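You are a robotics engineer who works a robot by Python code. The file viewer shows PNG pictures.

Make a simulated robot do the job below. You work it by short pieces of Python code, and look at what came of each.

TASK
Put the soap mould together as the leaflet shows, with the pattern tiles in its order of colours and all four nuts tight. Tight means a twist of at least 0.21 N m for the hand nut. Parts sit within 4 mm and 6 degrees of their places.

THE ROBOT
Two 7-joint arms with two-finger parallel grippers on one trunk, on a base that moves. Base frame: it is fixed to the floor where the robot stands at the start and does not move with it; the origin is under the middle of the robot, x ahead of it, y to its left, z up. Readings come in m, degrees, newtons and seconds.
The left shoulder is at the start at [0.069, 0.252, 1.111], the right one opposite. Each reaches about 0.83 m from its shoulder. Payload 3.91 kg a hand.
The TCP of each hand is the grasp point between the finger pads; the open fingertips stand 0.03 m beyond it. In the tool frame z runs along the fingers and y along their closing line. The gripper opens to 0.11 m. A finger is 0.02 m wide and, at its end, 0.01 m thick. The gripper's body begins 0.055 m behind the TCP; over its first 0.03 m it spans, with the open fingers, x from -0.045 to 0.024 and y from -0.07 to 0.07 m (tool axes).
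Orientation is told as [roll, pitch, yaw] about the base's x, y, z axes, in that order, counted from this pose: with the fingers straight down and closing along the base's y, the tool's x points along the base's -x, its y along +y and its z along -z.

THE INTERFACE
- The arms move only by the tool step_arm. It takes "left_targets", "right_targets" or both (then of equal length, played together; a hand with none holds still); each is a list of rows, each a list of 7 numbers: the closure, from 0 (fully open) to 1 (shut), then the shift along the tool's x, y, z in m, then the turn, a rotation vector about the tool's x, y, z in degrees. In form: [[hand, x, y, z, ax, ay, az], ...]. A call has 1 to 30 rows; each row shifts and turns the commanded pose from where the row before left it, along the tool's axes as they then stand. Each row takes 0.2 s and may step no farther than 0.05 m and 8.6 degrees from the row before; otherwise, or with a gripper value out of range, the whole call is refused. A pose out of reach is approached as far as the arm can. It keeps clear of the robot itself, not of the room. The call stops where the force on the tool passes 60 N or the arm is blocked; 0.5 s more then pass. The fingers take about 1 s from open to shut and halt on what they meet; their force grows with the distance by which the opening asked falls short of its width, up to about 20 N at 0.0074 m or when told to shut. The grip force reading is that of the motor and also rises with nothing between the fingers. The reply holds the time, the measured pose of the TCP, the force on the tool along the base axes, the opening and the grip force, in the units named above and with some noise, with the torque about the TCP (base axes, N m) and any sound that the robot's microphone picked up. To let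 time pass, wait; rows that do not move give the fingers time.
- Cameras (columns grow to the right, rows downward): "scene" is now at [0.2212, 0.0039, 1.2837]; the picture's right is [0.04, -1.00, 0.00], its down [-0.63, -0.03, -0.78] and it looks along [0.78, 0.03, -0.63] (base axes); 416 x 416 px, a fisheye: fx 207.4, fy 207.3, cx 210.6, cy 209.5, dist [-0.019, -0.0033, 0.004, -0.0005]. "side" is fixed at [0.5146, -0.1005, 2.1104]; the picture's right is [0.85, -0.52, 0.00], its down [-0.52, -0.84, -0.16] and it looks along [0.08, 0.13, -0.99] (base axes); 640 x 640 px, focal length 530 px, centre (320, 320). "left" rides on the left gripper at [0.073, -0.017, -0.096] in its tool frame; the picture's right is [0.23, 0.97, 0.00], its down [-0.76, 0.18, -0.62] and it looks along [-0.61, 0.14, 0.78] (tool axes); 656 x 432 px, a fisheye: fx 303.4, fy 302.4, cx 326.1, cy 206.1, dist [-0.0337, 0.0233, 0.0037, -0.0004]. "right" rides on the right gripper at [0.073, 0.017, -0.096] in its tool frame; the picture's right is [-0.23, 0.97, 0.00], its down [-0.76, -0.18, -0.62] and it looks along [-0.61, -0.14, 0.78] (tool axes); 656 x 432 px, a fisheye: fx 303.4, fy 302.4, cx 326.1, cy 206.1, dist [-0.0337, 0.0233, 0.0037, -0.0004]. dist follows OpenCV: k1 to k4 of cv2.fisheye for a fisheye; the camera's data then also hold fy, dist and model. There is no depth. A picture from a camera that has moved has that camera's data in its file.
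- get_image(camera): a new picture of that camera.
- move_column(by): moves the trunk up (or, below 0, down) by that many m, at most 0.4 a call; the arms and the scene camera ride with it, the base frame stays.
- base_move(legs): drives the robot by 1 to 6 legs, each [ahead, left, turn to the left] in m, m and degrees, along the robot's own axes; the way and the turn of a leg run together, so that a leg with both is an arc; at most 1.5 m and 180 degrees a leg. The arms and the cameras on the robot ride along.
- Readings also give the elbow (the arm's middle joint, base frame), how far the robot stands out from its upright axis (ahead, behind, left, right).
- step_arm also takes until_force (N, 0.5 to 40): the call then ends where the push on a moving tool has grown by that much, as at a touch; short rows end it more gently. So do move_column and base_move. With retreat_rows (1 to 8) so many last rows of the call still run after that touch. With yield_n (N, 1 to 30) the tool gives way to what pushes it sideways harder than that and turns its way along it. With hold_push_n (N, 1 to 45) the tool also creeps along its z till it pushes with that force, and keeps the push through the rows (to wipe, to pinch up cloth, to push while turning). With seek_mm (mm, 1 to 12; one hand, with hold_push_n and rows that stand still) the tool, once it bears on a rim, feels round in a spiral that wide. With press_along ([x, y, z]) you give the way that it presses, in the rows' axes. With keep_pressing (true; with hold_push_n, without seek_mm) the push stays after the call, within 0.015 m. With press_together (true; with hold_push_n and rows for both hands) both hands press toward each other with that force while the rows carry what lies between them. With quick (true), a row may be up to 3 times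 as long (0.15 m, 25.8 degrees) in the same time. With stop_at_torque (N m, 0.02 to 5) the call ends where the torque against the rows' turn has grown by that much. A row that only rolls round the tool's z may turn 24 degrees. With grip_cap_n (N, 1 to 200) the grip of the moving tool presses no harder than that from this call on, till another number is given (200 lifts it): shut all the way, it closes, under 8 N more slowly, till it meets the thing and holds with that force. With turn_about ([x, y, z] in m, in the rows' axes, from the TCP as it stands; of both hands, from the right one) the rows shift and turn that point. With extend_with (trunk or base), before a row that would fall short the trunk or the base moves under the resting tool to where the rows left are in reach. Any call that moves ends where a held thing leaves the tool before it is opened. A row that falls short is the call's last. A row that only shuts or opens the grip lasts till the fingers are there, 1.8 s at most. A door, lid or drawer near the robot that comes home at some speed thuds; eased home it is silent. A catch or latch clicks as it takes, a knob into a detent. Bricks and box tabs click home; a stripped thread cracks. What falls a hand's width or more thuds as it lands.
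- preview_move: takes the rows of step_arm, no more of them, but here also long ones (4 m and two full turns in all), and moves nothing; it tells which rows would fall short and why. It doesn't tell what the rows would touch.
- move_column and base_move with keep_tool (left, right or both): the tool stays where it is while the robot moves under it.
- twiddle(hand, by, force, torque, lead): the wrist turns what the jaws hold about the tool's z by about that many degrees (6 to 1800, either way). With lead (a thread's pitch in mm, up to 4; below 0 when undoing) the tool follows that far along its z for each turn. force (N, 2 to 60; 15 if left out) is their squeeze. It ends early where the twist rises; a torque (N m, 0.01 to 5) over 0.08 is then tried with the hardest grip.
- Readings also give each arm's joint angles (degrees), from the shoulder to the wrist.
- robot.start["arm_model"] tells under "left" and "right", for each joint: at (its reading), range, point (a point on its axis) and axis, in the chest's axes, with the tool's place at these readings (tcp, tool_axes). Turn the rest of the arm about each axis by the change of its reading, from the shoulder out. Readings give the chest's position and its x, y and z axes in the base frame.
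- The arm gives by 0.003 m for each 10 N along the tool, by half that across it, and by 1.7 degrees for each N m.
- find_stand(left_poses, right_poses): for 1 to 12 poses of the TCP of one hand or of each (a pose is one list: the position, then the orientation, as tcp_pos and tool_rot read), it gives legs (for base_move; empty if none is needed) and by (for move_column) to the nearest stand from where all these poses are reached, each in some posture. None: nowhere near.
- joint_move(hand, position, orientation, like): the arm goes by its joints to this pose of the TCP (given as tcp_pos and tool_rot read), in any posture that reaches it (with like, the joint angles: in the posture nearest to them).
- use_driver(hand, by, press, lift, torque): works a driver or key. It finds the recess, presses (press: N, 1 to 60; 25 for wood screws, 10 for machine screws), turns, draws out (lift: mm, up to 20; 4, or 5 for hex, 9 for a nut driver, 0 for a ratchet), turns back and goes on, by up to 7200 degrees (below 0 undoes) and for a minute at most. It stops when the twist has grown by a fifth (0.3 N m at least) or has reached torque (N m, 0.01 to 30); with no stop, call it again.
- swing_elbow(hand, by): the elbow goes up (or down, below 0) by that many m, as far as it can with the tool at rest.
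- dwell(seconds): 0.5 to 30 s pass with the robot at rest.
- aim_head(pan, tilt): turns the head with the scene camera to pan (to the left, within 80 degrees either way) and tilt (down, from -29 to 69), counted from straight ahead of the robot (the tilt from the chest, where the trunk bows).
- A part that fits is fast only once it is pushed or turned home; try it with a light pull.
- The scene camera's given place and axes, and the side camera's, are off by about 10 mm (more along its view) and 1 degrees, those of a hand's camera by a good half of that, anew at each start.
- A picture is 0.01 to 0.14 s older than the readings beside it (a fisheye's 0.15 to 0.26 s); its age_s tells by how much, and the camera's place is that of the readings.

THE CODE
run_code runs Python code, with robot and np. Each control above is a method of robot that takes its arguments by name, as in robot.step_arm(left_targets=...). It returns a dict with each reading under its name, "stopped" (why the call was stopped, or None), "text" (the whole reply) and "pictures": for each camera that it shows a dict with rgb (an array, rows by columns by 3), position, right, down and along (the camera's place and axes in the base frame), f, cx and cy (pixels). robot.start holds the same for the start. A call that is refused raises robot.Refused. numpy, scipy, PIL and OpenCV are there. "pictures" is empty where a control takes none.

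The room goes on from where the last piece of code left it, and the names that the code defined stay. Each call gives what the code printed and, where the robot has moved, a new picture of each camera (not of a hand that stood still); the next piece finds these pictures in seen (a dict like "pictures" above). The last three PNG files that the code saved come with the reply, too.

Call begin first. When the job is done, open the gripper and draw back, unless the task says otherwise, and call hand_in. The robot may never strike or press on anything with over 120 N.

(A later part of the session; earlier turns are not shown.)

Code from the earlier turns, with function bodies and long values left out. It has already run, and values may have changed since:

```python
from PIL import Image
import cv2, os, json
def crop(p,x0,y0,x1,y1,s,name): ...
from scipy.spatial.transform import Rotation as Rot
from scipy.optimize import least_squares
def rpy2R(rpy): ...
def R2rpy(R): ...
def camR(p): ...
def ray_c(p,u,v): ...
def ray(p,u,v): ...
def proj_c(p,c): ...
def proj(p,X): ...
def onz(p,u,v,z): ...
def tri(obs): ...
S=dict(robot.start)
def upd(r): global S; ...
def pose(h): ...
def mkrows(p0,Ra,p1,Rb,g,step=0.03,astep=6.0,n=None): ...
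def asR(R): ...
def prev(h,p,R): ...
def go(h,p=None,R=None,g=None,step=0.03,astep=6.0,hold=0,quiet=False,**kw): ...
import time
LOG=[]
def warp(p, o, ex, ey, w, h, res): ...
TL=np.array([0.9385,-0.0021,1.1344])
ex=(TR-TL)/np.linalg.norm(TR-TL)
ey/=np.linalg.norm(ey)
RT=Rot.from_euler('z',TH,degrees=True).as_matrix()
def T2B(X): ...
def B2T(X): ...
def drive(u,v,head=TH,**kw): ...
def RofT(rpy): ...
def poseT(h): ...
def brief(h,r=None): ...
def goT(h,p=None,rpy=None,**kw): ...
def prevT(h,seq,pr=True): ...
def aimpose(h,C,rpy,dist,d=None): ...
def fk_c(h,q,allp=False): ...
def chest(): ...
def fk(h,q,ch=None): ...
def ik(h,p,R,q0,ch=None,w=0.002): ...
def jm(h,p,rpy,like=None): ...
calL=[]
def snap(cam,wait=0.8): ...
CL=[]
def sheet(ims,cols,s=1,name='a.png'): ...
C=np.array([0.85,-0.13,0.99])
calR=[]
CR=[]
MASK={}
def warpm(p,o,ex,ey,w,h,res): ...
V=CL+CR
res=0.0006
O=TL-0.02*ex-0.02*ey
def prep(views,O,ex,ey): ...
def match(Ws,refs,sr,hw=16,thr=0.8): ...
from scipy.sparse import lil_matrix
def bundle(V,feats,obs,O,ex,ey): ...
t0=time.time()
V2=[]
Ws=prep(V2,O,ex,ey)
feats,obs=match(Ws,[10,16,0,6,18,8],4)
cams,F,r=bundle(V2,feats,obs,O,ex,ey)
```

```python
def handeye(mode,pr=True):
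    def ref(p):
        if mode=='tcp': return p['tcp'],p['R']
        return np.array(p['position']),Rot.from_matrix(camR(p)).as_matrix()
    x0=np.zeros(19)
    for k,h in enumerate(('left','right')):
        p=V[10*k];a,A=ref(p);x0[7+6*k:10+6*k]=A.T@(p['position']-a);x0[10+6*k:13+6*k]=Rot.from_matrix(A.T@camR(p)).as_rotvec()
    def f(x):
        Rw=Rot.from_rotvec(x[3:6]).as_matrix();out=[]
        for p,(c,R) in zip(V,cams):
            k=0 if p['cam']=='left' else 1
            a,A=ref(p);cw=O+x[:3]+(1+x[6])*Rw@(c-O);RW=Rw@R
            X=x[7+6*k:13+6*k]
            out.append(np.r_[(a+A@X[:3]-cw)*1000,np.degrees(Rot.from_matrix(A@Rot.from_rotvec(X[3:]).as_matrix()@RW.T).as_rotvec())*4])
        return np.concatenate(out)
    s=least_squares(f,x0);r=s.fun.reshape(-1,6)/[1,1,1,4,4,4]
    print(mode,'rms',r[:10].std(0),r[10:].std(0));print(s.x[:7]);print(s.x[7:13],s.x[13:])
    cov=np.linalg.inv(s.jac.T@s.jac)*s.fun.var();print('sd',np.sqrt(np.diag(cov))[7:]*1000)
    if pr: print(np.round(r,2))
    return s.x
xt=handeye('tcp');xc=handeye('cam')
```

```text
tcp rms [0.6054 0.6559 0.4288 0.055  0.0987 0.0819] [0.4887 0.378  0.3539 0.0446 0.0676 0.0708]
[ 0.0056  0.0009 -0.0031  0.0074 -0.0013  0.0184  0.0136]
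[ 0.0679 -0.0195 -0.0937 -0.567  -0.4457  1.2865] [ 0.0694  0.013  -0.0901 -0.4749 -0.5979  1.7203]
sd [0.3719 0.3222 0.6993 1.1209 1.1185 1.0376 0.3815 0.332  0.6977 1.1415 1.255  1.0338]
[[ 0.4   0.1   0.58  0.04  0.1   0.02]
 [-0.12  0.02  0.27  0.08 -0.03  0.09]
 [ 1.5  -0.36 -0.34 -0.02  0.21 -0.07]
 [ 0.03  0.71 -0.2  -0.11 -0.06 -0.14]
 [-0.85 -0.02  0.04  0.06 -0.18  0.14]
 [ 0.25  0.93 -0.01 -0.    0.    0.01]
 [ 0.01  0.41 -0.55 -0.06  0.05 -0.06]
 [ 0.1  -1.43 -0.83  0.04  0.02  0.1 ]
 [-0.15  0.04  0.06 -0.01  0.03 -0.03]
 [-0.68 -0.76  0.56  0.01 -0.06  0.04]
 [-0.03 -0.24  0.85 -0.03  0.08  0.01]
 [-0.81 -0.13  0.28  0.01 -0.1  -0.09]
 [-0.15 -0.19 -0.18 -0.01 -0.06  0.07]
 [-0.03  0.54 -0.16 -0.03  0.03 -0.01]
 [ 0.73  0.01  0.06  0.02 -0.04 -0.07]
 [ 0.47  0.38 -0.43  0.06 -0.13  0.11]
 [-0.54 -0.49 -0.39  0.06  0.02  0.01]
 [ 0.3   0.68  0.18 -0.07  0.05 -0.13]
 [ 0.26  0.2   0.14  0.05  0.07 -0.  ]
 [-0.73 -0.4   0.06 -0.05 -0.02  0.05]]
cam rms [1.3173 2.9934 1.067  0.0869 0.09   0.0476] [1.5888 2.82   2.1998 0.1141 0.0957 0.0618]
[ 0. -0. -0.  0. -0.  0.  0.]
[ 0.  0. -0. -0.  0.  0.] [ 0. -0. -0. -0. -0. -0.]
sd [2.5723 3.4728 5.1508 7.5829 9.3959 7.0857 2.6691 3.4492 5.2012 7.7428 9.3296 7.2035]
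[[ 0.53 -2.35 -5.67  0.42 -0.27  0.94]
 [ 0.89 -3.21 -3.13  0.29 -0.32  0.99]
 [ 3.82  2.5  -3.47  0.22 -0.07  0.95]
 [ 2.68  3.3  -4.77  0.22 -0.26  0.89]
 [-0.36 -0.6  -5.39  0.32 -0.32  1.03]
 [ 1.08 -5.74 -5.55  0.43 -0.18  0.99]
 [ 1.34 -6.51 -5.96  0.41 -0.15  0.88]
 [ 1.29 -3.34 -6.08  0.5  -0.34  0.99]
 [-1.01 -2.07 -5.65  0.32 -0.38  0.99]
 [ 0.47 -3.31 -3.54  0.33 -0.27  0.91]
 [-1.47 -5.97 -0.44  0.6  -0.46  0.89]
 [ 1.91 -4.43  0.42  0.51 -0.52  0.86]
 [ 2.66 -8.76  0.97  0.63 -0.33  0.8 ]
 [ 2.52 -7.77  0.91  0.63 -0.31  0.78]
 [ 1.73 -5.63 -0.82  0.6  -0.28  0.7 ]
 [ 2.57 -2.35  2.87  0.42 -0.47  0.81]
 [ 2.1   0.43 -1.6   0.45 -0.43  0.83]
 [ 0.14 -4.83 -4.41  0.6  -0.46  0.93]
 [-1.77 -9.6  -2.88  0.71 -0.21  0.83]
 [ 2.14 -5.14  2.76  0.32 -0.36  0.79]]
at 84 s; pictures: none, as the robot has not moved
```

```python
def handeye(mode,pr=True):
    def ref(p):
        if mode=='tcp': return p['tcp'],p['R']
        if mode=='fk':
            return fk(p['cam'],p['q'])[:2]
        return np.array(p['position']),Rot.from_matrix(camR(p)).as_matrix()
    x0=np.zeros(19)
    for k,h in enumerate(('left','right')):
        p=V[10*k];a,A=ref(p);x0[7+6*k:10+6*k]=A.T@(p['position']-a);x0[10+6*k:13+6*k]=Rot.from_matrix(A.T@camR(p)).as_rotvec()
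    def f(x):
        x=x+x0
        Rw=Rot.from_rotvec(x[3:6]).as_matrix();out=[]
        for p,(c,R) in zip(V,cams):
            k=0 if p['cam']=='left' else 1
            a,A=ref(p);cw=O+x[:3]+(1+x[6])*Rw@(c-O);RW=Rw@R
            X=x[7+6*k:13+6*k]
            out.append(np.r_[(a+A@X[:3]-cw)*1000,np.degrees(Rot.from_matrix(A@Rot.from_rotvec(X[3:]).as_matrix()@RW.T).as_rotvec())*4])
        return np.concatenate(out)
    s=least_squares(f,np.zeros(19));r=s.fun.reshape(-1,6)/[1,1,1,4,4,4];x=s.x+x0
    print(mode,'rms',r[:10].std(0),r[10:].std(0));print(x[:7]);print(x[7:13],x[13:])
    cov=np.linalg.inv(s.jac.T@s.jac)*s.fun.var();print('sd',np.sqrt(np.diag(cov))[7:]*1000)
    if pr: print(np.round(r,2))
    return x
xc=handeye('cam')
D=np.array([np.r_[p['R'].T@(p['position']-p['tcp'])] for p in V]);print(D[:10].mean(0),D[:10].std(0),D[10:].mean(0),D[10:].std(0))
```

```text
cam rms [0.398  0.6708 0.4657 0.0336 0.0748 0.0465] [0.4929 0.9512 0.5802 0.0451 0.07   0.0484]
[ 0.0071  0.0018 -0.0015  0.0055 -0.0017  0.0192  0.0185]
[-0.0038  0.0036  0.0018  0.0025  0.0023 -0.0024] [-0.0037  0.0009  0.006   0.0052  0.0015 -0.0063]
sd [0.3751 0.5062 0.7514 1.1007 1.3593 1.025  0.3909 0.5028 0.7559 1.1244 1.3495 1.0417]
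[[ 0.37  0.73 -0.48  0.05 -0.   -0.01]
 [-0.26 -1.1   0.55 -0.04 -0.07  0.06]
 [ 0.5   0.34 -0.53  0.01  0.16  0.01]
 [ 0.4   0.84  0.32  0.    0.01 -0.09]
 [-0.57  0.26 -0.05  0.01 -0.01  0.04]
 [ 0.59  0.72 -0.5  -0.01  0.07  0.02]
 [-0.19 -0.71 -0.03 -0.03  0.06 -0.05]
 [-0.49 -0.55  0.78  0.08 -0.1   0.05]
 [ 0.13  0.01 -0.12 -0.02 -0.09  0.03]
 [ 0.22 -0.73 -0.65 -0.01  0.   -0.04]
 [-1.13 -0.78  0.65  0.04 -0.04  0.04]
 [ 0.3  -0.44 -0.37  0.02 -0.1   0.06]
 [ 0.31  0.11  0.19  0.   -0.07  0.03]
 [ 0.06  1.36  0.23  0.   -0.06  0.  ]
 [-0.17  1.83 -0.76  0.02  0.01 -0.05]
 [-0.17 -0.1   1.38  0.04 -0.06  0.06]
 [ 0.42  0.42 -0.45  0.07  0.09 -0.05]
 [ 0.55 -1.55 -0.18  0.02  0.02 -0.04]
 [-0.21 -0.02 -0.15  0.03  0.13 -0.06]
 [-0.66 -0.65  0.18 -0.11  0.03  0.05]]
[ 0.0719 -0.0166 -0.0946] [0.0007 0.0008 0.0006] [ 0.0721  0.0171 -0.0962] [0.0006 0.0011 0.001 ]
at 84 s; pictures: none, as the robot has not moved
```

```python
NOM={}
for k,h in enumerate(('left','right')):
    vs=V[10*k:10*k+10]
    NOM[h]=(np.mean([p['R'].T@(p['position']-p['tcp']) for p in vs],0),Rot.from_matrix([p['R'].T@camR(p) for p in vs]).mean().as_matrix())
def toolavg(p):
    Np,NR=NOM[p['cam']];R2=Rot.from_matrix(camR(p)).as_matrix()@NR.T
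    R=Rot.from_matrix([R2,p['R']]).mean().as_matrix()
    return 0.6*p['tcp']+0.4*(p['position']-R@Np),R
def he2():
    x0=np.zeros(19)
    for k,h in enumerate(('left','right')): x0[7+6*k:10+6*k]=NOM[h][0];x0[10+6*k:13+6*k]=Rot.from_matrix(NOM[h][1]).as_rotvec()
    TA=[toolavg(p) for p in V]
    def f(x):
        x=x+x0;Rw=Rot.from_rotvec(x[3:6]).as_matrix();out=[]
        for p,(c,R),(a,A) in zip(V,cams,TA):
            k=0 if p['cam']=='left' else 1
            cw=O+x[:3]+(1+x[6])*Rw@(c-O);RW=Rw@R;X=x[7+6*k:13+6*k]
            out.append(np.r_[(a+A@X[:3]-cw)*1000,np.degrees(Rot.from_matrix(A@Rot.from_rotvec(X[3:]).as_matrix()@RW.T).as_rotvec())*7])
        return np.concatenate(out)
    s=least_squares(f,np.zeros(19));r=s.fun.reshape(-1,6)/[1,1,1,7,7,7];x=s.x+x0
    print(r[:10].std(0),r[10:].std(0),x);return x
xh=he2()
HE={'left':(xh[7:10],Rot.from_rotvec(xh[10:13]).as_matrix()),'right':(xh[13:16],Rot.from_rotvec(xh[16:19]).as_matrix())}
def setcam(q,c,R): q['position']=np.array(c);q['right'],q['down'],q['along']=np.array(R).T;return q
def fix(p):
    # picture with its camera in the table frame T
    q=dict(p)
    if p['cam'] in HE:
        a,A=toolavg(p);a=B2T(a);A=RT.T@A;q['tp'],q['tR']=a,A
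        return setcam(q,a+A@HE[p['cam']][0],A@HE[p['cam']][1])
    return setcam(q,B2T(p['position']),RT.T@camR(p))
def shot(h,wait=0.8): return fix(snap(h,wait))
def ortho(p,u0,u1,v0,v1,z,res=0.0003,grid=0.01):
    # seen as the robot does: up = +u, left = +v
    im=np.ascontiguousarray(warp(p,[u1,v1,z],[0,-1,0],[-1,0,0],v1-v0,u1-u0,res))
    if grid:
        for u in np.arange(np.ceil(u0/grid),u1/grid)*grid:
            y=int(round((u1-u)/res-.5));cv2.line(im,(0,y),(8,y),(255,255,0),1)
            if round(u/grid)%2==0:cv2.putText(im,'%d'%round(u*1000),(10,y+4),0,0.35,(255,255,0),1)
        for v in np.arange(np.ceil(v0/grid),v1/grid)*grid:
            x=int(round((v1-v)/res-.5));cv2.line(im,(x,0),(x,8),(255,255,0),1)
            if round(v/grid)%2==0:cv2.putText(im,'%d'%round(v*1000),(x-12,20),0,0.35,(255,255,0),1)
    return im
def save(im,n): Image.fromarray(np.asarray(im)).save(n)
MB=[]
for p,rpy in (([0.66,-0.14,1.08],[0,0,0]),([0.66,-0.29,1.06],[0,0,0]),([0.66,-0.43,1.06],[0,0,0]),([0.57,-0.43,1.04],[0,-20,0]),([0.57,-0.29,1.04],[0,-20,0]),([0.57,-0.15,1.04],[0,-20,0])):
    r=goT('right',p,rpy)
    if r['stopped']:break
    MB.append(shot('right'))
sheet([m['rgb'][:300] for m in MB],2,1.2)
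```

```text
[0.449  0.5661 0.2288 0.0356 0.0726 0.0602] [0.3422 0.4509 0.2827 0.0374 0.0626 0.0491] [ 0.0061  0.0014 -0.0024  0.0068 -0.0016  0.0193  0.0158  0.0677 -0.0196 -0.0945 -0.5675 -0.4459  1.2855  0.0691  0.0127 -0.0909 -0.4752 -0.5978  1.7193]
right t 85.2 uvz [ 0.6613 -0.1394  1.0801] rpy [ 0.1 -0.1 -0.2] F [0.1 0.3 0.3] M [0.03 0.   0.02] open 0.1102 gf 0.1 stop None
right t 87.6 uvz [ 0.6605 -0.2892  1.0591] rpy [-0.2  0.   0.4] F [-0.6  0.1 -0.7] M [-0.    0.02  0.08] open 0.1102 gf 0.0 stop None
right t 89.9 uvz [ 0.6602 -0.4304  1.0594] rpy [ 0.4  0.  -0.1] F [-0.2 -0.2  0.1] M [-0.    0.02 -0.04] open 0.1102 gf 0.0 stop None
right t 91.9 uvz [ 0.5689 -0.4304  1.0398] rpy [ -0.1 -19.7   0.2] F [ 0.2 -0.8 -0.5] M [-0.03  0.04 -0.01] open 0.1102 gf 0.0 stop None
right t 94.1 uvz [ 0.5716 -0.2902  1.0415] rpy [ -0.2 -20.1   0.1] F [ 0.3  0.1 -0.3] M [0.02 0.01 0.04] open 0.1102 gf 0.2 stop None
right t 96.3 uvz [ 0.57   -0.1483  1.0399] rpy [  0.1 -20.    0. ] F [-0.2  0.3 -0.3] M [0.03 0.02 0.  ] open 0.1102 gf 0.0 stop None
at 97 s; pictures: scene, right, side, a.png
```

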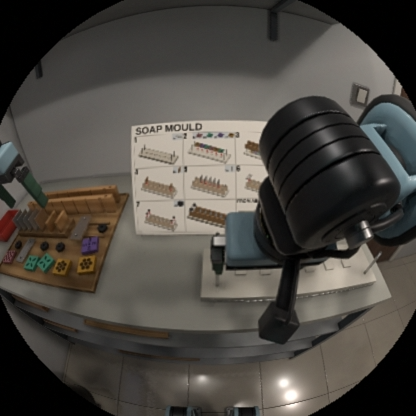

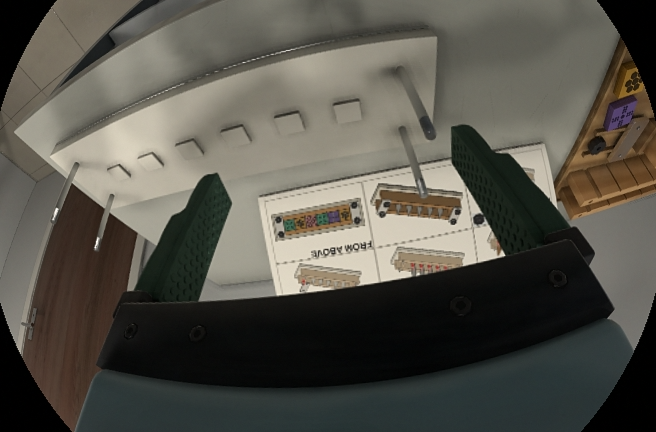

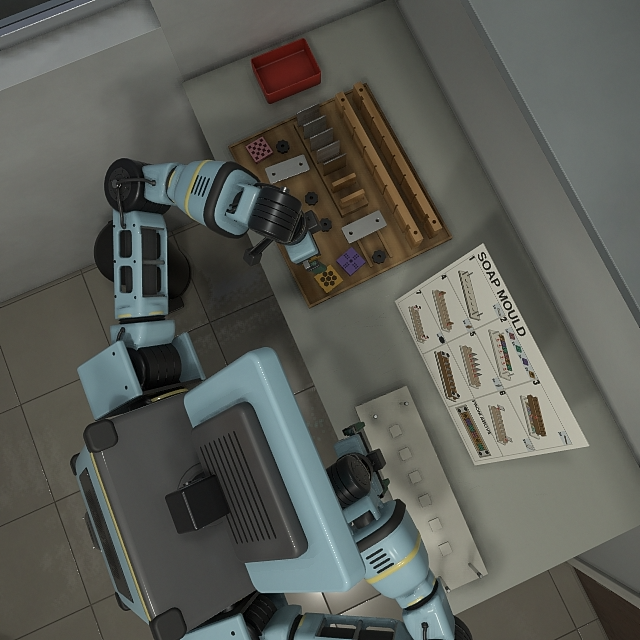

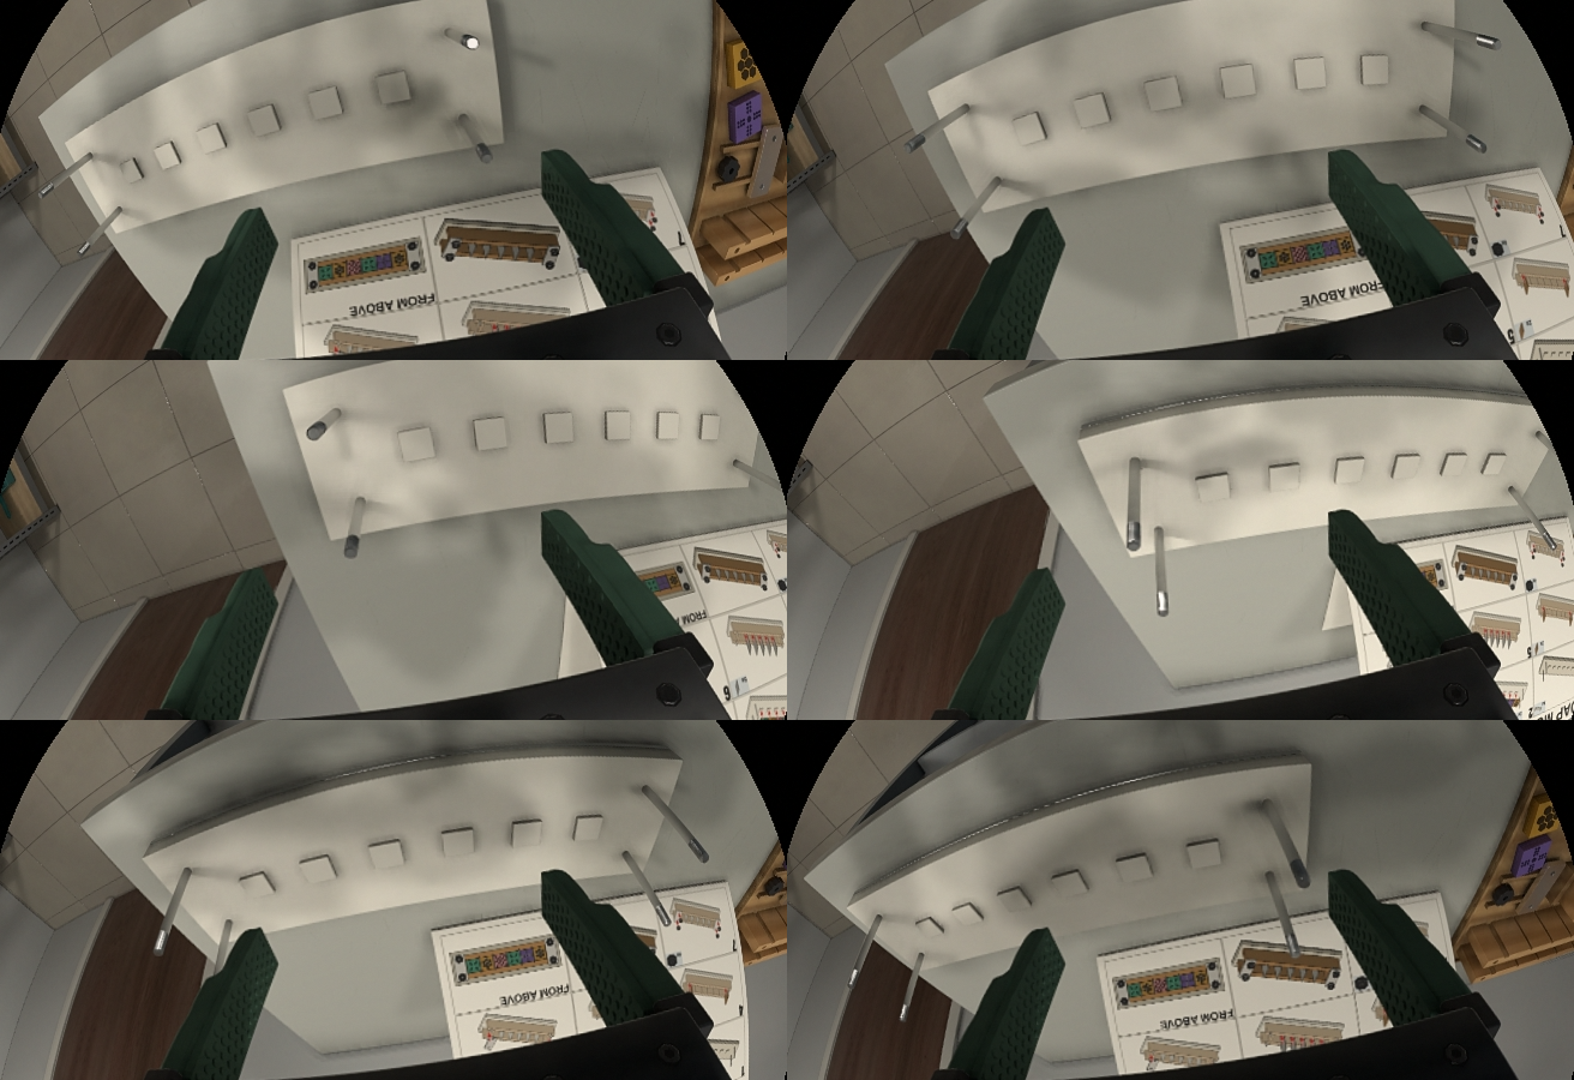

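```python
def tsheet(views,pts,cols=2,s=1.2,W=656,H=300):
    o=[]
    for x,y in pts:
        x/=s;y/=s;i=int(y//H)*cols+int(x//W);o.append((views[i],x%W,y%H))
    X,r=tri(o);return X,np.abs(r).max()
print('NL',tsheet(MB,[(473,43),(1497,43),(705,858),(1304,882)]))
print('FL',tsheet(MB,[(486,156),(1482,147),(668,921),(1296,951)]))
print('NR',tsheet(MB,[(910,147),(314,432),(1133,546),(159,951)]))
print('FR',tsheet(MB,[(956,234),(351,552),(1162,612)]))
print('p1',tsheet(MB,[(394,87),(1375,70),(1204,855),(588,829)]))
print('p6',tsheet(MB,[(1029,128),(416,444),(1213,488),(257,884)]))
print('cFL',tsheet(MB,[(504,143),(1447,137),(749,487)]))
print('cNR',tsheet(MB,[(928,92),(283,390),(1079,439),(143,858)]))
print('table NR',tsheet(MB,[(885,65),(984,396),(82,826),(39,118)]))
sheet([ortho(m,0.58,0.73,-0.52,-0.05,0.892,0.0003) for m in (MB[1],MB[4])],1,1)
```

```text
NL (array([ 0.6194, -0.0877,  0.9693]), np.float64(0.8))
FL (array([ 0.691 , -0.0886,  0.9679]), np.float64(0.9))
NR (array([ 0.6139, -0.4616,  0.9684]), np.float64(1.4))
FR (array([ 0.6865, -0.4637,  0.967 ]), np.float64(0.6))
p1 (array([ 0.655 , -0.1393,  0.8916]), np.float64(0.9))
p6 (array([ 0.6502, -0.4122,  0.8897]), np.float64(0.6))
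cFL (array([ 0.7197, -0.0578,  0.8894]), np.float64(0.5))
cNR (array([ 0.5854, -0.4936,  0.8862]), np.float64(2.4))
table NR (array([ 0.537 , -0.5541,  0.8602]), np.float64(3.5))
at 97 s; pictures: a.png
```

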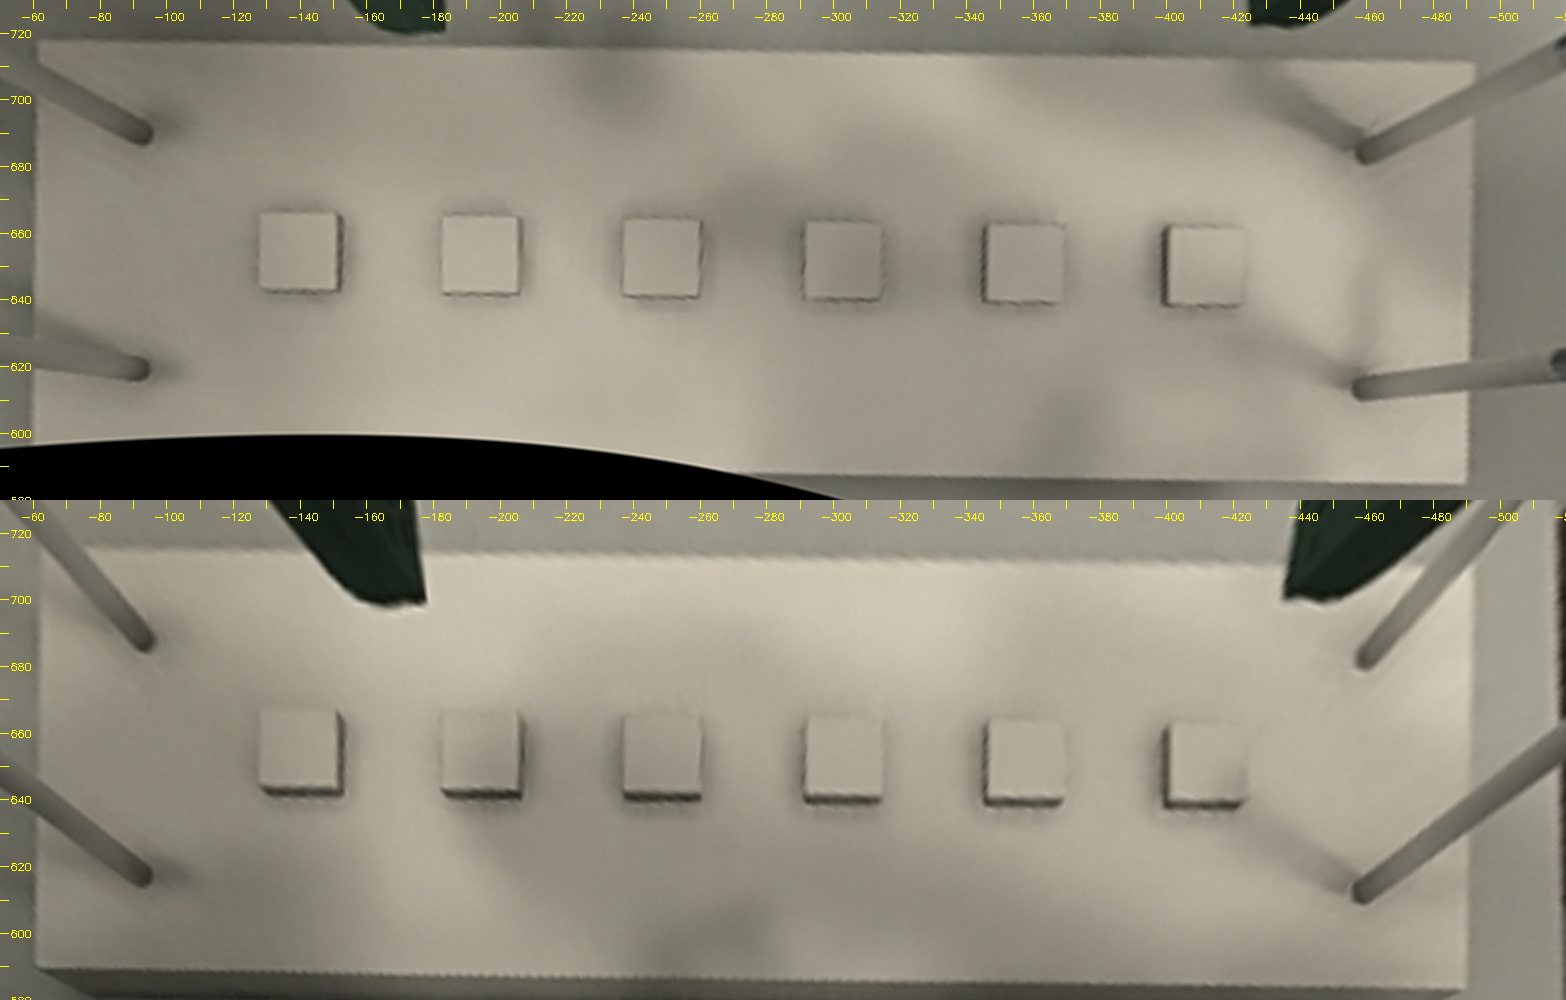

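```python
from scipy.ndimage import map_coordinates
def Rz(a): return Rot.from_euler('z',a,degrees=True).as_matrix()
def seg(a,b,n,m=0.12):
    a=np.array(a,float);b=np.array(b,float);t=np.linspace(m,1-m,n)[:,None]
    return np.hstack([a+t*(b-a),np.tile((b-a)/np.linalg.norm(b-a),(n,1))])
def rect(c,hx,hy,z,n,sides=(0,1,2,3),m=0.12):
    # sides: 0 near(-x),1 left(+y),2 far(+x),3 right(-y)
    Q=[(-hx,-hy),(-hx,hy),(hx,hy),(hx,-hy)];n=(n,n) if np.isscalar(n) else n
    return np.vstack([seg([c[0]+Q[i][0],c[1]+Q[i][1],z],[c[0]+Q[(i+1)%4][0],c[1]+Q[(i+1)%4][1],z],n[i%2],m) for i in sides])
def circ(c,r,n,a0=0,a1=360):
    a=np.radians(np.linspace(a0,a1,n,endpoint=False));z=np.zeros(n)
    return np.c_[c[0]+r*np.cos(a),c[1]+r*np.sin(a),c[2]+z,-np.sin(a),np.cos(a),z]
def cyl(c,r,z0,z1,cam,n):
    d=np.array([c[0]-cam[0],c[1]-cam[1]]);D=np.linalg.norm(d);d/=D;nn=np.array([-d[1],d[0]]);s=min(r/D,0.99)
    return np.vstack([seg([*(np.array(c[:2])+k*r*np.sqrt(1-s*s)*nn-r*s*d),z0],[*(np.array(c[:2])+k*r*np.sqrt(1-s*s)*nn-r*s*d),z1],n,0.02) for k in(1,-1)])
def xf(E,R,t): return np.hstack([E[:,:3]@R.T+t,E[:,3:]@R.T])
def pert(p,d):
    return setcam(dict(p),p['position']+d[:3],Rot.from_rotvec(d[3:]).as_matrix()@camR(p))
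def findedge(p,E,rad,mask=True,thr=3.0,img=None):
    uv=proj(p,E[:,:3]);t=proj(p,E[:,:3]+1e-4*E[:,3:])-uv;t/=np.linalg.norm(t,axis=1,keepdims=True)+1e-12;n=np.c_[-t[:,1],t[:,0]]
    s=np.arange(-rad-1,rad+1.01,0.25);im=p['rgb'].astype(np.float32) if img is None else img
    if im.ndim==2: im=im[...,None]
    prof=0
    for k in(-1,0,1):
        Q=uv[:,None,:]+s[None,:,None]*n[:,None,:]+k*t[:,None,:]
        prof=prof+np.stack([map_coordinates(im[...,c],[Q[...,1],Q[...,0]],order=1,mode='nearest') for c in range(im.shape[2])],-1)/3
    g=np.linalg.norm(prof[:,6:]-prof[:,:-6],axis=2)/1.5/np.sqrt(im.shape[2]);ss=s[3:-3]
    w=g*np.exp(-0.5*(ss/(1.2*rad))**2);j=np.clip(w.argmax(1),1,len(ss)-2);i=np.arange(len(E))
    a,b,c=g[i,j-1],g[i,j],g[i,j+1];den=a-2*b+c
    off=ss[j]+0.25*np.clip(np.where(den<-1e-6,0.5*(a-c)/np.minimum(den,-1e-6),0),-1,1)
    ok=(b>thr)&(j>1)&(j<len(ss)-2)
    H,W=im.shape[:2];ok&=(uv[:,0]>3)&(uv[:,0]<W-3)&(uv[:,1]>3)&(uv[:,1]<H-3)
    if p['cam'] in MASK:
        ok&=np.hypot(uv[:,0]-326,uv[:,1]-206)<320
        if mask is not False:
            M=MASK[p['cam']] if mask is True else mask
            ok&=M[np.clip(uv[:,1].astype(int),0,H-1),np.clip(uv[:,0].astype(int),0,W-1)]>0
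    return uv+off[:,None]*n,n,ok
def fit(model,par,free,views,rads=(5,3,2,2),pv=True,prior=None,mask=True,thr=3.0,pr=True,imgs=None):
    par=dict(par);nv=len(views);d=np.zeros((nv,6));p0=dict(par)
    sc=np.array([1. if k.startswith('a') else 1e-3 for k in free])
    for rad in rads:
        obs=[]
        for i,p in enumerate(views):
            q=pert(p,d[i]);obs.append(findedge(q,model(par,p),rad,mask[i] if isinstance(mask,list) else mask,thr,None if imgs is None else imgs[i]))
        x0=np.array([par[k] for k in free]);d0=d.copy();ds=np.r_[[5e-4]*3,[1.1e-3]*3]
        def un(x):
            pp=dict(par);pp.update(zip(free,x0+x[:len(free)]*sc))
            return pp,(d0+x[len(free):].reshape(nv,6)*ds if pv else d0)
        def f(x):
            pp,dd=un(x);out=[]
            for i,p in enumerate(views):
                t,n,ok=obs[i];uv=proj(pert(p,dd[i]),model(pp,p)[:,:3]);e=((uv-t)*n).sum(1)[ok]/0.5
                out.append(np.sign(e)*np.sqrt(np.log1p(e*e)))
            if pv: out.append((dd/ds).ravel()*2)
            out.append(np.array([(pp[k]-p0[k])/s_/((prior or {}).get(k,30.)) for k,s_ in zip(free,sc)]))
            return np.concatenate(out)
        s=least_squares(f,np.zeros(len(free)+(6*nv if pv else 0)),diff_step=None,max_nfev=25)
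        par,d=un(s.x)
    errs=[((proj(pert(p,d[i]),model(par,p)[:,:3])-obs[i][0])*obs[i][1]).sum(1)[obs[i][2]] for i,p in enumerate(views)]
    if pr:
        print({k:round(float(par[k])*(1 if k.startswith('a') else 1000),2) for k in free},'n',[len(e) for e in errs],'med px',[round(float(np.median(np.abs(e))),2) if len(e) else None for e in errs])
        if pv and nv>1: print(' view shifts mm',np.round(d[:,:3]*1000,1).tolist())
    return par,[pert(p,d[i]) for i,p in enumerate(views)]
def overlay(p,E,s=3,pad=25,box=None,col=(255,0,0),rot=False):
    uv=proj(p,E[:,:3]);H,W=p['rgb'].shape[:2]
    if box is None:
        box=(int(max(0,uv[:,0].min()-pad)),int(max(0,uv[:,1].min()-pad)),int(min(W,uv[:,0].max()+pad)),int(min(H,uv[:,1].max()+pad)))
    x0,y0,x1,y1=box
    im=cv2.resize(p['rgb'][y0:y1,x0:x1],None,fx=s,fy=s,interpolation=cv2.INTER_CUBIC)
    for a,b in uv: cv2.circle(im,(int(round((a-x0+.5)*s-.5)),int(round((b-y0+.5)*s-.5))),1,col,-1)
    return im[::-1,::-1].copy() if rot else im
def mbase(m,p):
    R=Rz(m['a']);t=np.array([m['u'],m['v'],m['z']]);cam=R.T@(p['position']-t)
    E=[rect([0,0],m['W']/2,m['L']/2,0,(40,12),m=0.04)]
    for i in range(6): E.append(rect([0,(2.5-i)*m['pitch']],m['peg']/2,m['peg']/2,m['ph'],4,m=0.2))
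    for sx in(-1,1):
        for sy in(-1,1): E.append(cyl([sx*m['rx'],sy*m['ry']],m['rr'],0.008,0.074,cam,10))
    return xf(np.vstack(E),R,t)
MP=dict(u=0.6526,v=-0.2756,z=0.888,a=-0.85,W=0.129,L=0.436,pitch=0.0545,peg=0.023,ph=0.003,rx=0.036,ry=0.1873,rr=0.004)
t0=time.time();MP,MBv=fit(mbase,MP,list(MP),MB,rads=(3,2,1.5));print(time.time()-t0)
sheet([overlay(MBv[i],mbase(MP,MBv[i]),s=2.4,box=(0,0,656,220)) for i in(1,4)],1,1)
```

```text
{'u': 652.24, 'v': -275.77, 'z': 886.83, 'a': -0.89, 'W': 129.14, 'L': 439.35, 'pitch': 54.6, 'peg': 22.64, 'ph': 4.72, 'rx': 35.93, 'ry': 186.91, 'rr': 3.8} n [267, 248, 198, 229, 244, 248] med px [0.12, 0.1, 0.1, 0.13, 0.11, 0.14]
 view shifts mm [[0.0, 0.2, -0.4], [-0.2, -0.1, 0.1], [0.2, 0.0, 0.2], [0.7, -0.1, 0.4], [-0.8, 0.2, -0.2], [0.1, -0.2, -0.0]]
5.901636600494385
at 97 s; pictures: a.png
```

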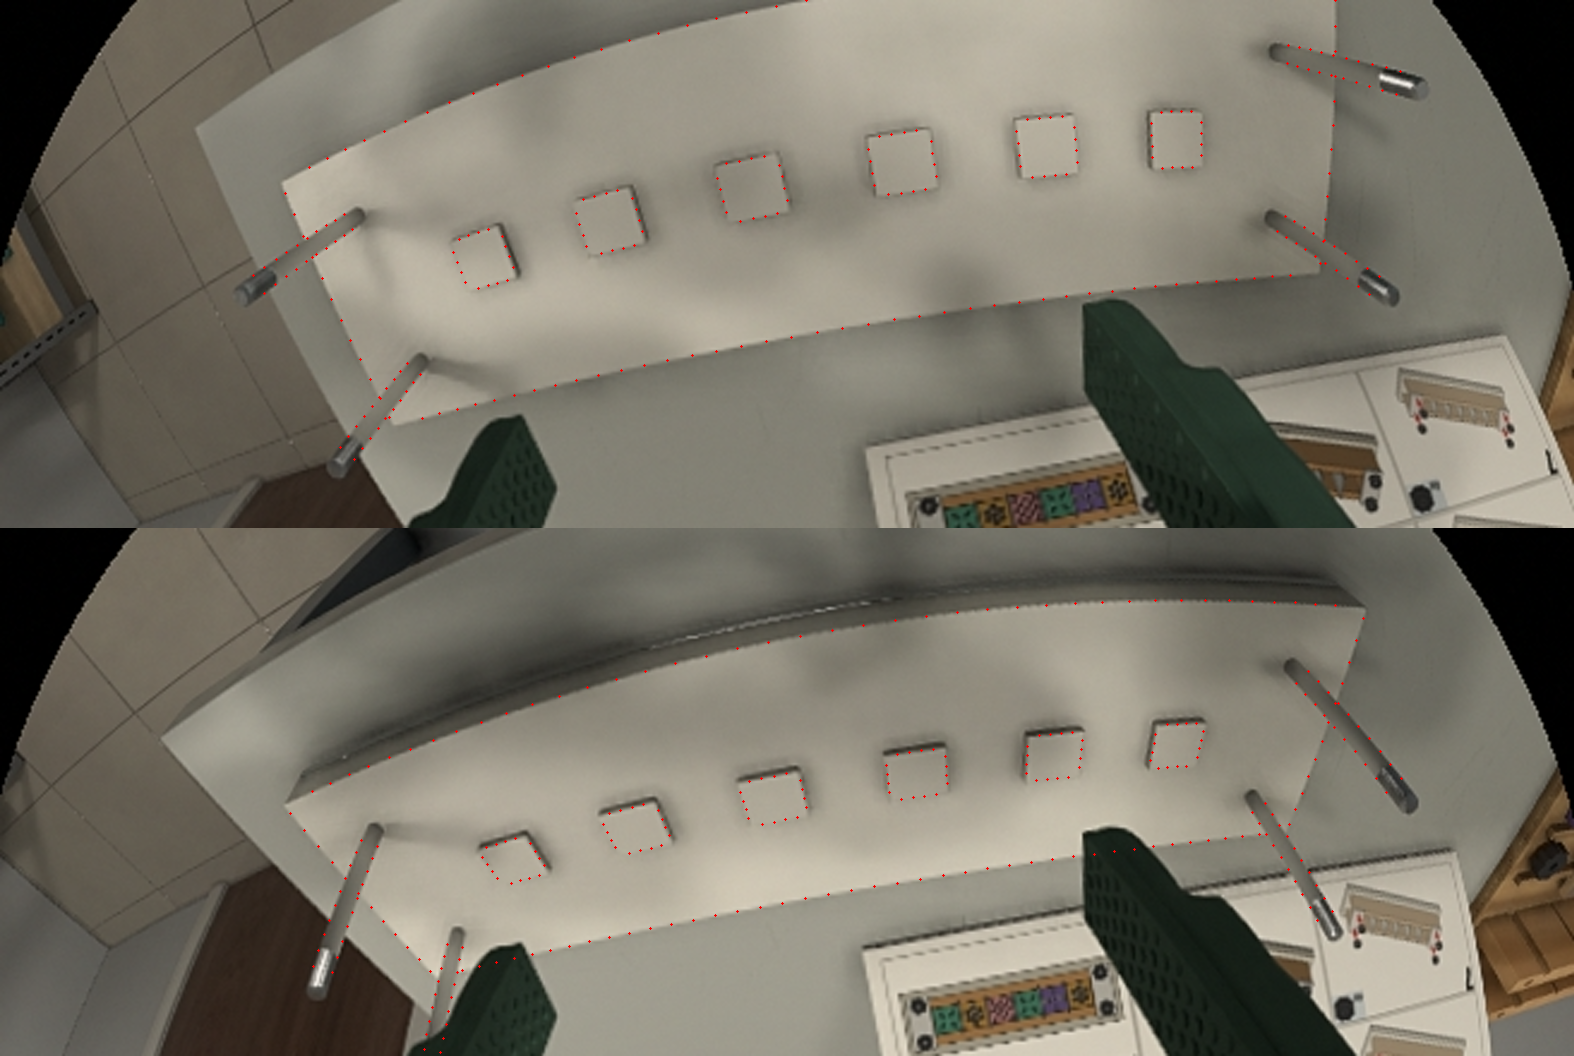

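```python
goT('right',[0.60,-0.42,1.10],[0,-15,0])
goT('left',[0.64,0.25,1.12],[0,-10,0])
r=drive(0.25,0.10);print(r['stands out'],B2T(r['left_elbow']))
seq=[([0.70,0.25,1.07],[0,0,0]),([0.70,0.40,1.07],[0,0,0]),([0.70,0.53,1.07],[0,0,0]),([0.83,0.53,1.09],[0,-5,0]),([0.83,0.40,1.09],[0,-5,0]),([0.83,0.25,1.09],[0,-5,0])]
prevT('left',seq)
```

```text
right t 99.5 uvz [ 0.599  -0.4227  1.0989] rpy [ -0.  -15.1  -0.2] F [-0.3  0.4 -0.3] M [-0.    0.01  0.  ] open 0.1102 gf 0.0 stop None
left t 100.3 uvz [0.6429 0.2517 1.119 ] rpy [  0.2 -10.    0.5] F [-0.3 -0.8  0.4] M [-0.05  0.   -0.02] open 0.1102 gf 0.0 stop None
base uv [0.2468 0.1011] -8.3 stop None t 102.8
[0.498, 0.299, 0.601, 0.63] [0.4721 0.6364 1.1947]
every row is in reach
at 103 s; pictures: scene, right, left, side
```

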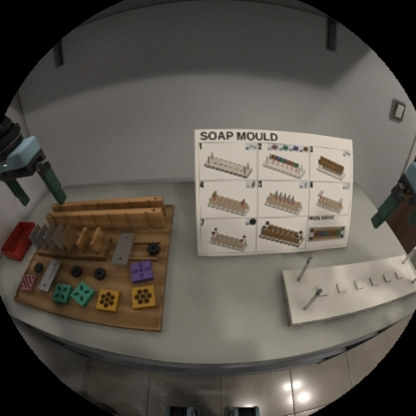

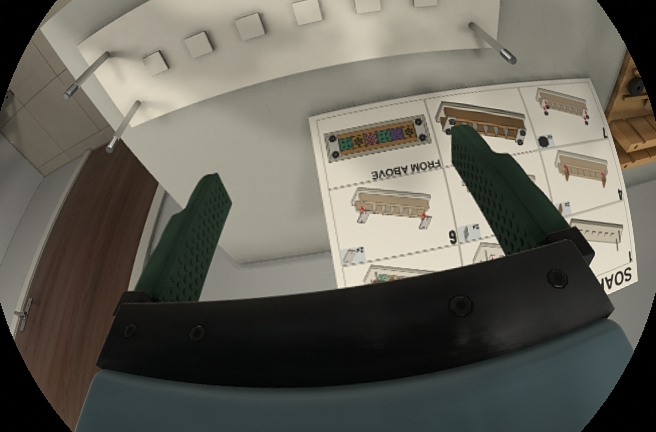

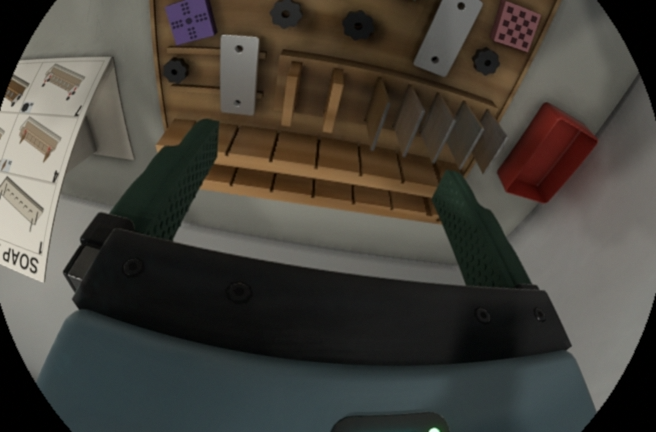

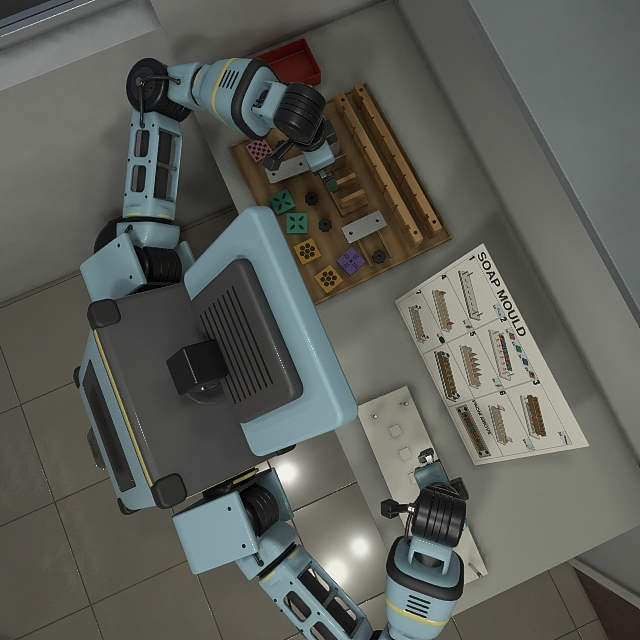

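```python
seq=[([0.68,0.25,1.04],[0,0,0]),([0.68,0.38,1.04],[0,0,0]),([0.68,0.52,1.05],[0,0,0]),([0.81,0.54,1.08],[0,-5,0]),([0.81,0.40,1.08],[0,-5,0]),([0.81,0.26,1.08],[0,-5,0]),([0.76,0.30,1.04],[0,0,0])]
TV=[]
for p,rpy in seq:
    r=goT('left',p,rpy)
    print('   elbow',B2T(r['left_elbow']),r['left_joint angles'])
    if r['stopped']:break
    TV.append(shot('left'))
sheet([m['rgb'][:300] for m in TV[:6]],2,1.2)
```

```text
left t 104.8 uvz [0.6793 0.2502 1.0407] rpy [-0.  -0.1  0. ] F [ 0.3 -0.2  0.4] M [ 0.02 -0.02 -0.04] open 0.1102 gf 0.2 stop None
   elbow [0.5785 0.5376 1.2064] [138.6, 39.1, -92.1, 114.8, 108.1, -93.0, 75.8]
left t 107.0 uvz [0.6805 0.3802 1.0398] rpy [-0.2 -0.2 -0.1] F [-0.   0.1 -0.6] M [ 0.01 -0.03  0.02] open 0.1102 gf 0.1 stop None
   elbow [0.4984 0.6227 1.1741] [139.0, 59.4, -92.2, 117.5, 105.9, -98.3, 58.9]
left t 109.3 uvz [0.68   0.5186 1.0503] rpy [-0.1  0.2 -0.1] F [0.2 0.  0.1] M [-0.03  0.04 -0.02] open 0.1102 gf 0.1 stop None
   elbow [0.4258 0.6652 1.1539] [138.2, 75.0, -90.8, 109.0, 101.1, -105.4, 35.2]
left t 111.6 uvz [0.8074 0.5419 1.0779] rpy [-0.  -5.   0.3] F [-0.2  0.5  0.3] M [ 0.04  0.01 -0.02] open 0.1102 gf 0.1 stop None
   elbow [0.5083 0.6188 1.1784] [135.1, 57.8, -89.3, 77.8, 94.0, -101.9, 20.6]
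left t 113.8 uvz [0.8104 0.4    1.0826] rpy [-0.2 -5.  -0.2] F [ 0.6  0.3 -0.5] M [ 0.01 -0.01  0.02] open 0.1102 gf 0.0 stop None
   elbow [0.5516 0.5756 1.1843] [135.4, 46.8, -87.1, 86.8, 97.6, -101.5, 40.8]
left t 116.0 uvz [0.8127 0.2603 1.0792] rpy [ 0.1 -5.  -0. ] F [-0.5 -0.3 -0.9] M [0.02 0.01 0.03] open 0.1102 gf 0.1 stop None
   elbow [0.6078 0.4913 1.1942] [135.6, 29.9, -86.8, 84.9, 99.1, -99.7, 55.9]
left t 117.8 uvz [0.7592 0.2986 1.0401] rpy [-0.  -0.2  0. ] F [ 0.4 -0.4 -0.1] M [ 0.01 -0.02 -0.01] open 0.1102 gf 0.0 stop None
   elbow [0.5813 0.5466 1.1747] [132.8, 40.3, -87.9, 98.9, 102.0, -99.1, 59.6]
at 119 s; pictures: scene, left, side, a.png
```

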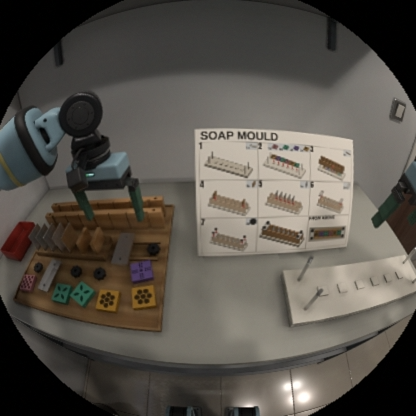

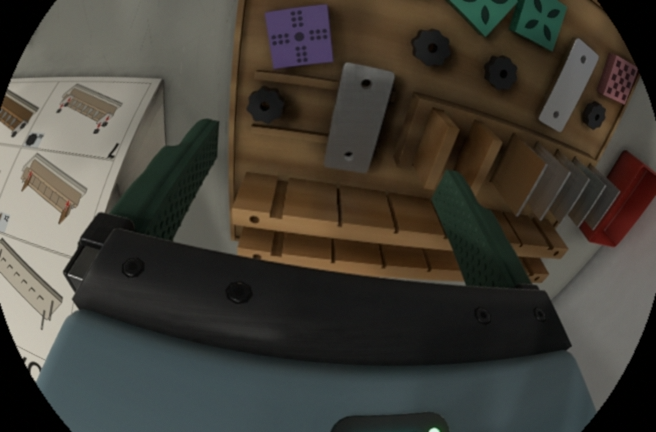

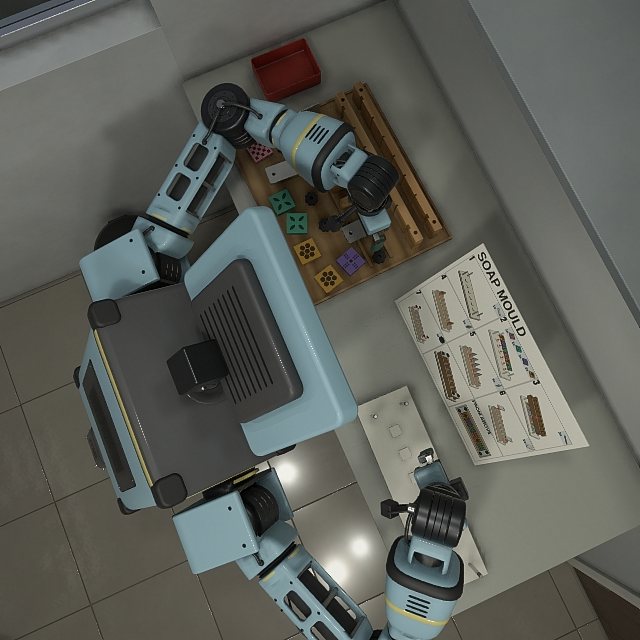

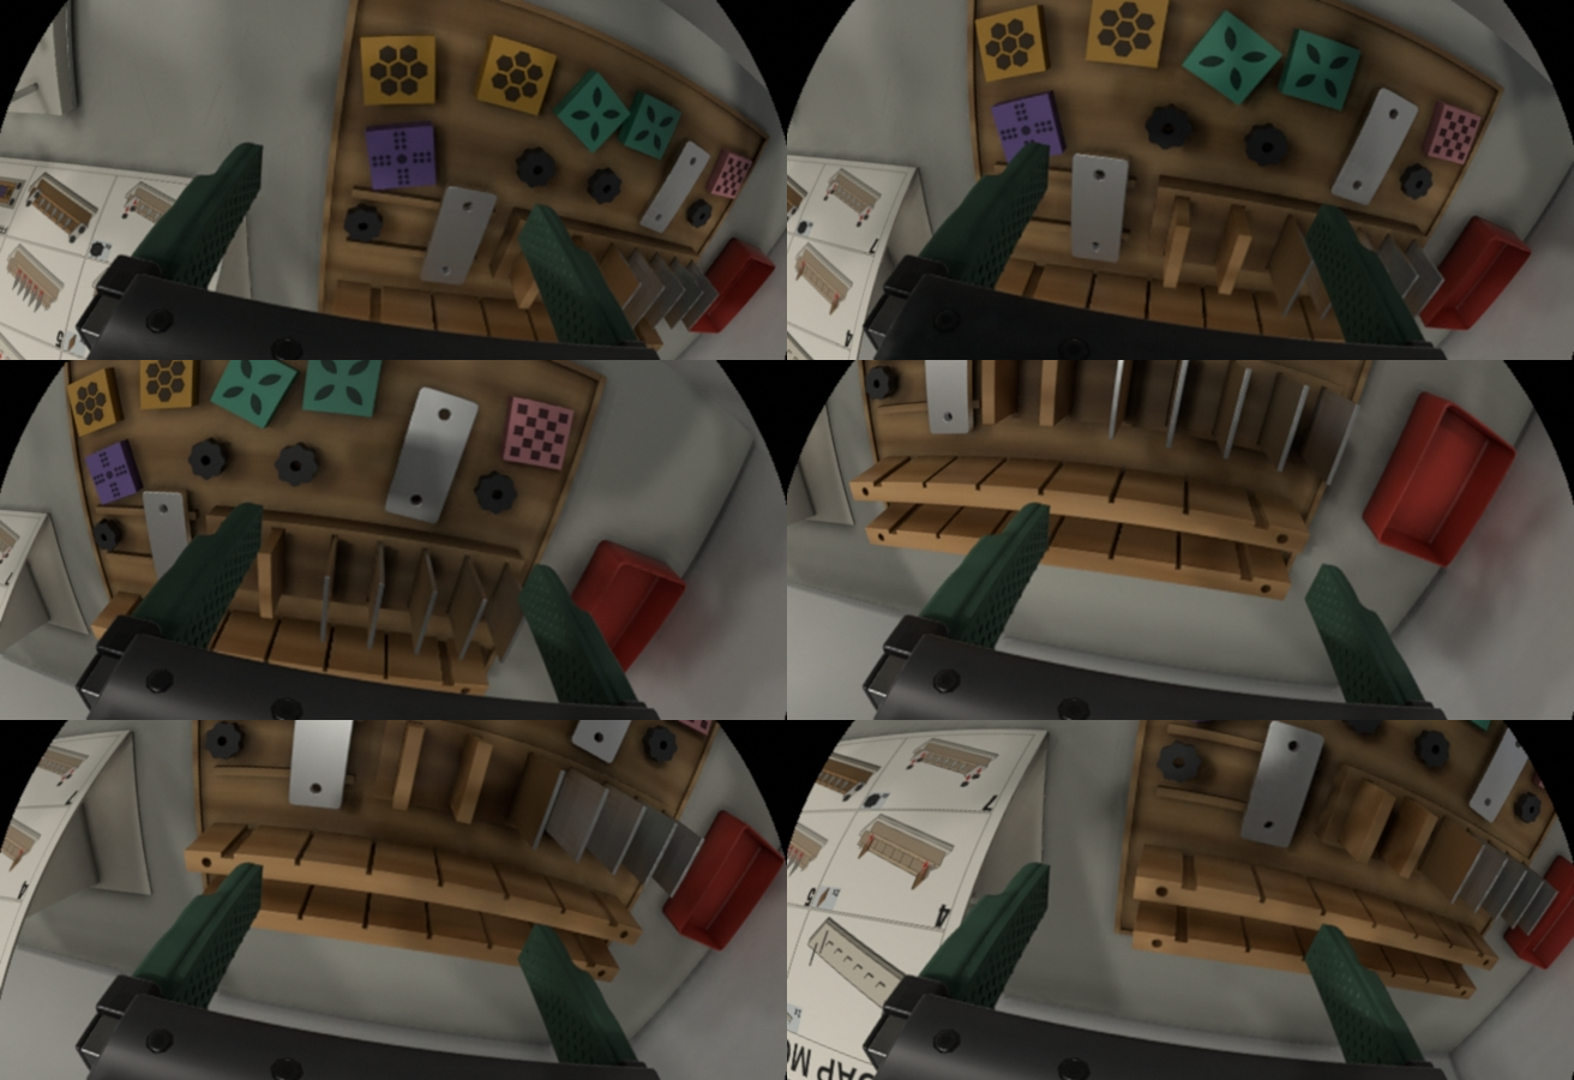

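```python
pts={'Y1':[(399,71),(1010,44),(92,403)],'Y2':[(518,76),(1126,28),(166,383)],'PU':[(402,159),(1026,130),(110,474)],
'G1':[(596,114),(1231,61),(253,389)],'G2':[(653,125),(1321,71),(343,381)],'PK':[(733,176),(1455,134),(540,434)],
'N1':[(362,225),(106,536),(877,383),(222,741),(1179,764)],'N2':[(537,169),(1168,128),(206,460)],'N3':[(606,186),(1267,146),(296,465),(1434,750)],'N4':[(701,214),(1418,182),(497,494),(663,746),(1529,807)],
'PA_h1':[(467,206),(1099,175),(163,508),(1293,745)],'PA_h2':[(446,270),(1095,246),(948,416),(316,788),(1268,824)],
'PB_h1':[(692,160),(1393,114),(444,414)],'PB_h2':[(660,214),(1356,184),(416,499),(599,737),(1487,801)],
'W1_hR':[(865,491),(206,861),(1161,891)],'W1_hL':[(1282,538),(625,933),(1487,961),(465,690)],'W2_hR':[(880,537),(1157,943)],'W2_hL':[(1266,589),(601,972),(1466,991)],
'traycorner':[(768,134),(1502,89),(606,379)]}
RP={}
for k,v in pts.items():
    RP[k],e=tsheet(TV,v);print(k,RP[k],e)
sheet([ortho(TV[i],0.58,0.78,0.19,0.66,0.884,0.0003) for i in(0,2)],1,1)
```

```text
Y1 [0.6559 0.2474 0.8817] 0.6
Y2 [0.6368 0.3296 0.8822] 3.2
PU [0.7219 0.2658 0.8832] 0.5
G1 [0.6415 0.4044 0.8813] 1.4
G2 [0.6276 0.469  0.8792] 1.6
PK [0.627  0.6168 0.8821] 0.7
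N1 [0.7887 0.248  0.8842] 1.0
N2 [0.7008 0.3724 0.8858] 0.5
N3 [0.6966 0.4473 0.8843] 1.2
N4 [0.6843 0.6018 0.8822] 1.7
PA_h1 [0.749  0.3279 0.8857] 1.1
PA_h2 [0.8208 0.3325 0.8848] 1.6
PB_h1 [0.637  0.5443 0.8766] 1.0
PB_h2 [0.7078 0.5425 0.8764] 1.7
W1_hR [0.8789 0.2567 0.9305] 0.4
W1_hL [0.8555 0.6281 0.9332] 0.7
W2_hR [0.9289 0.2637 0.932 ] 0.1
W2_hL [0.9054 0.6342 0.9342] 1.4
traycorner [0.5606 0.6623 0.8685] 1.5
at 119 s; pictures: a.png
```

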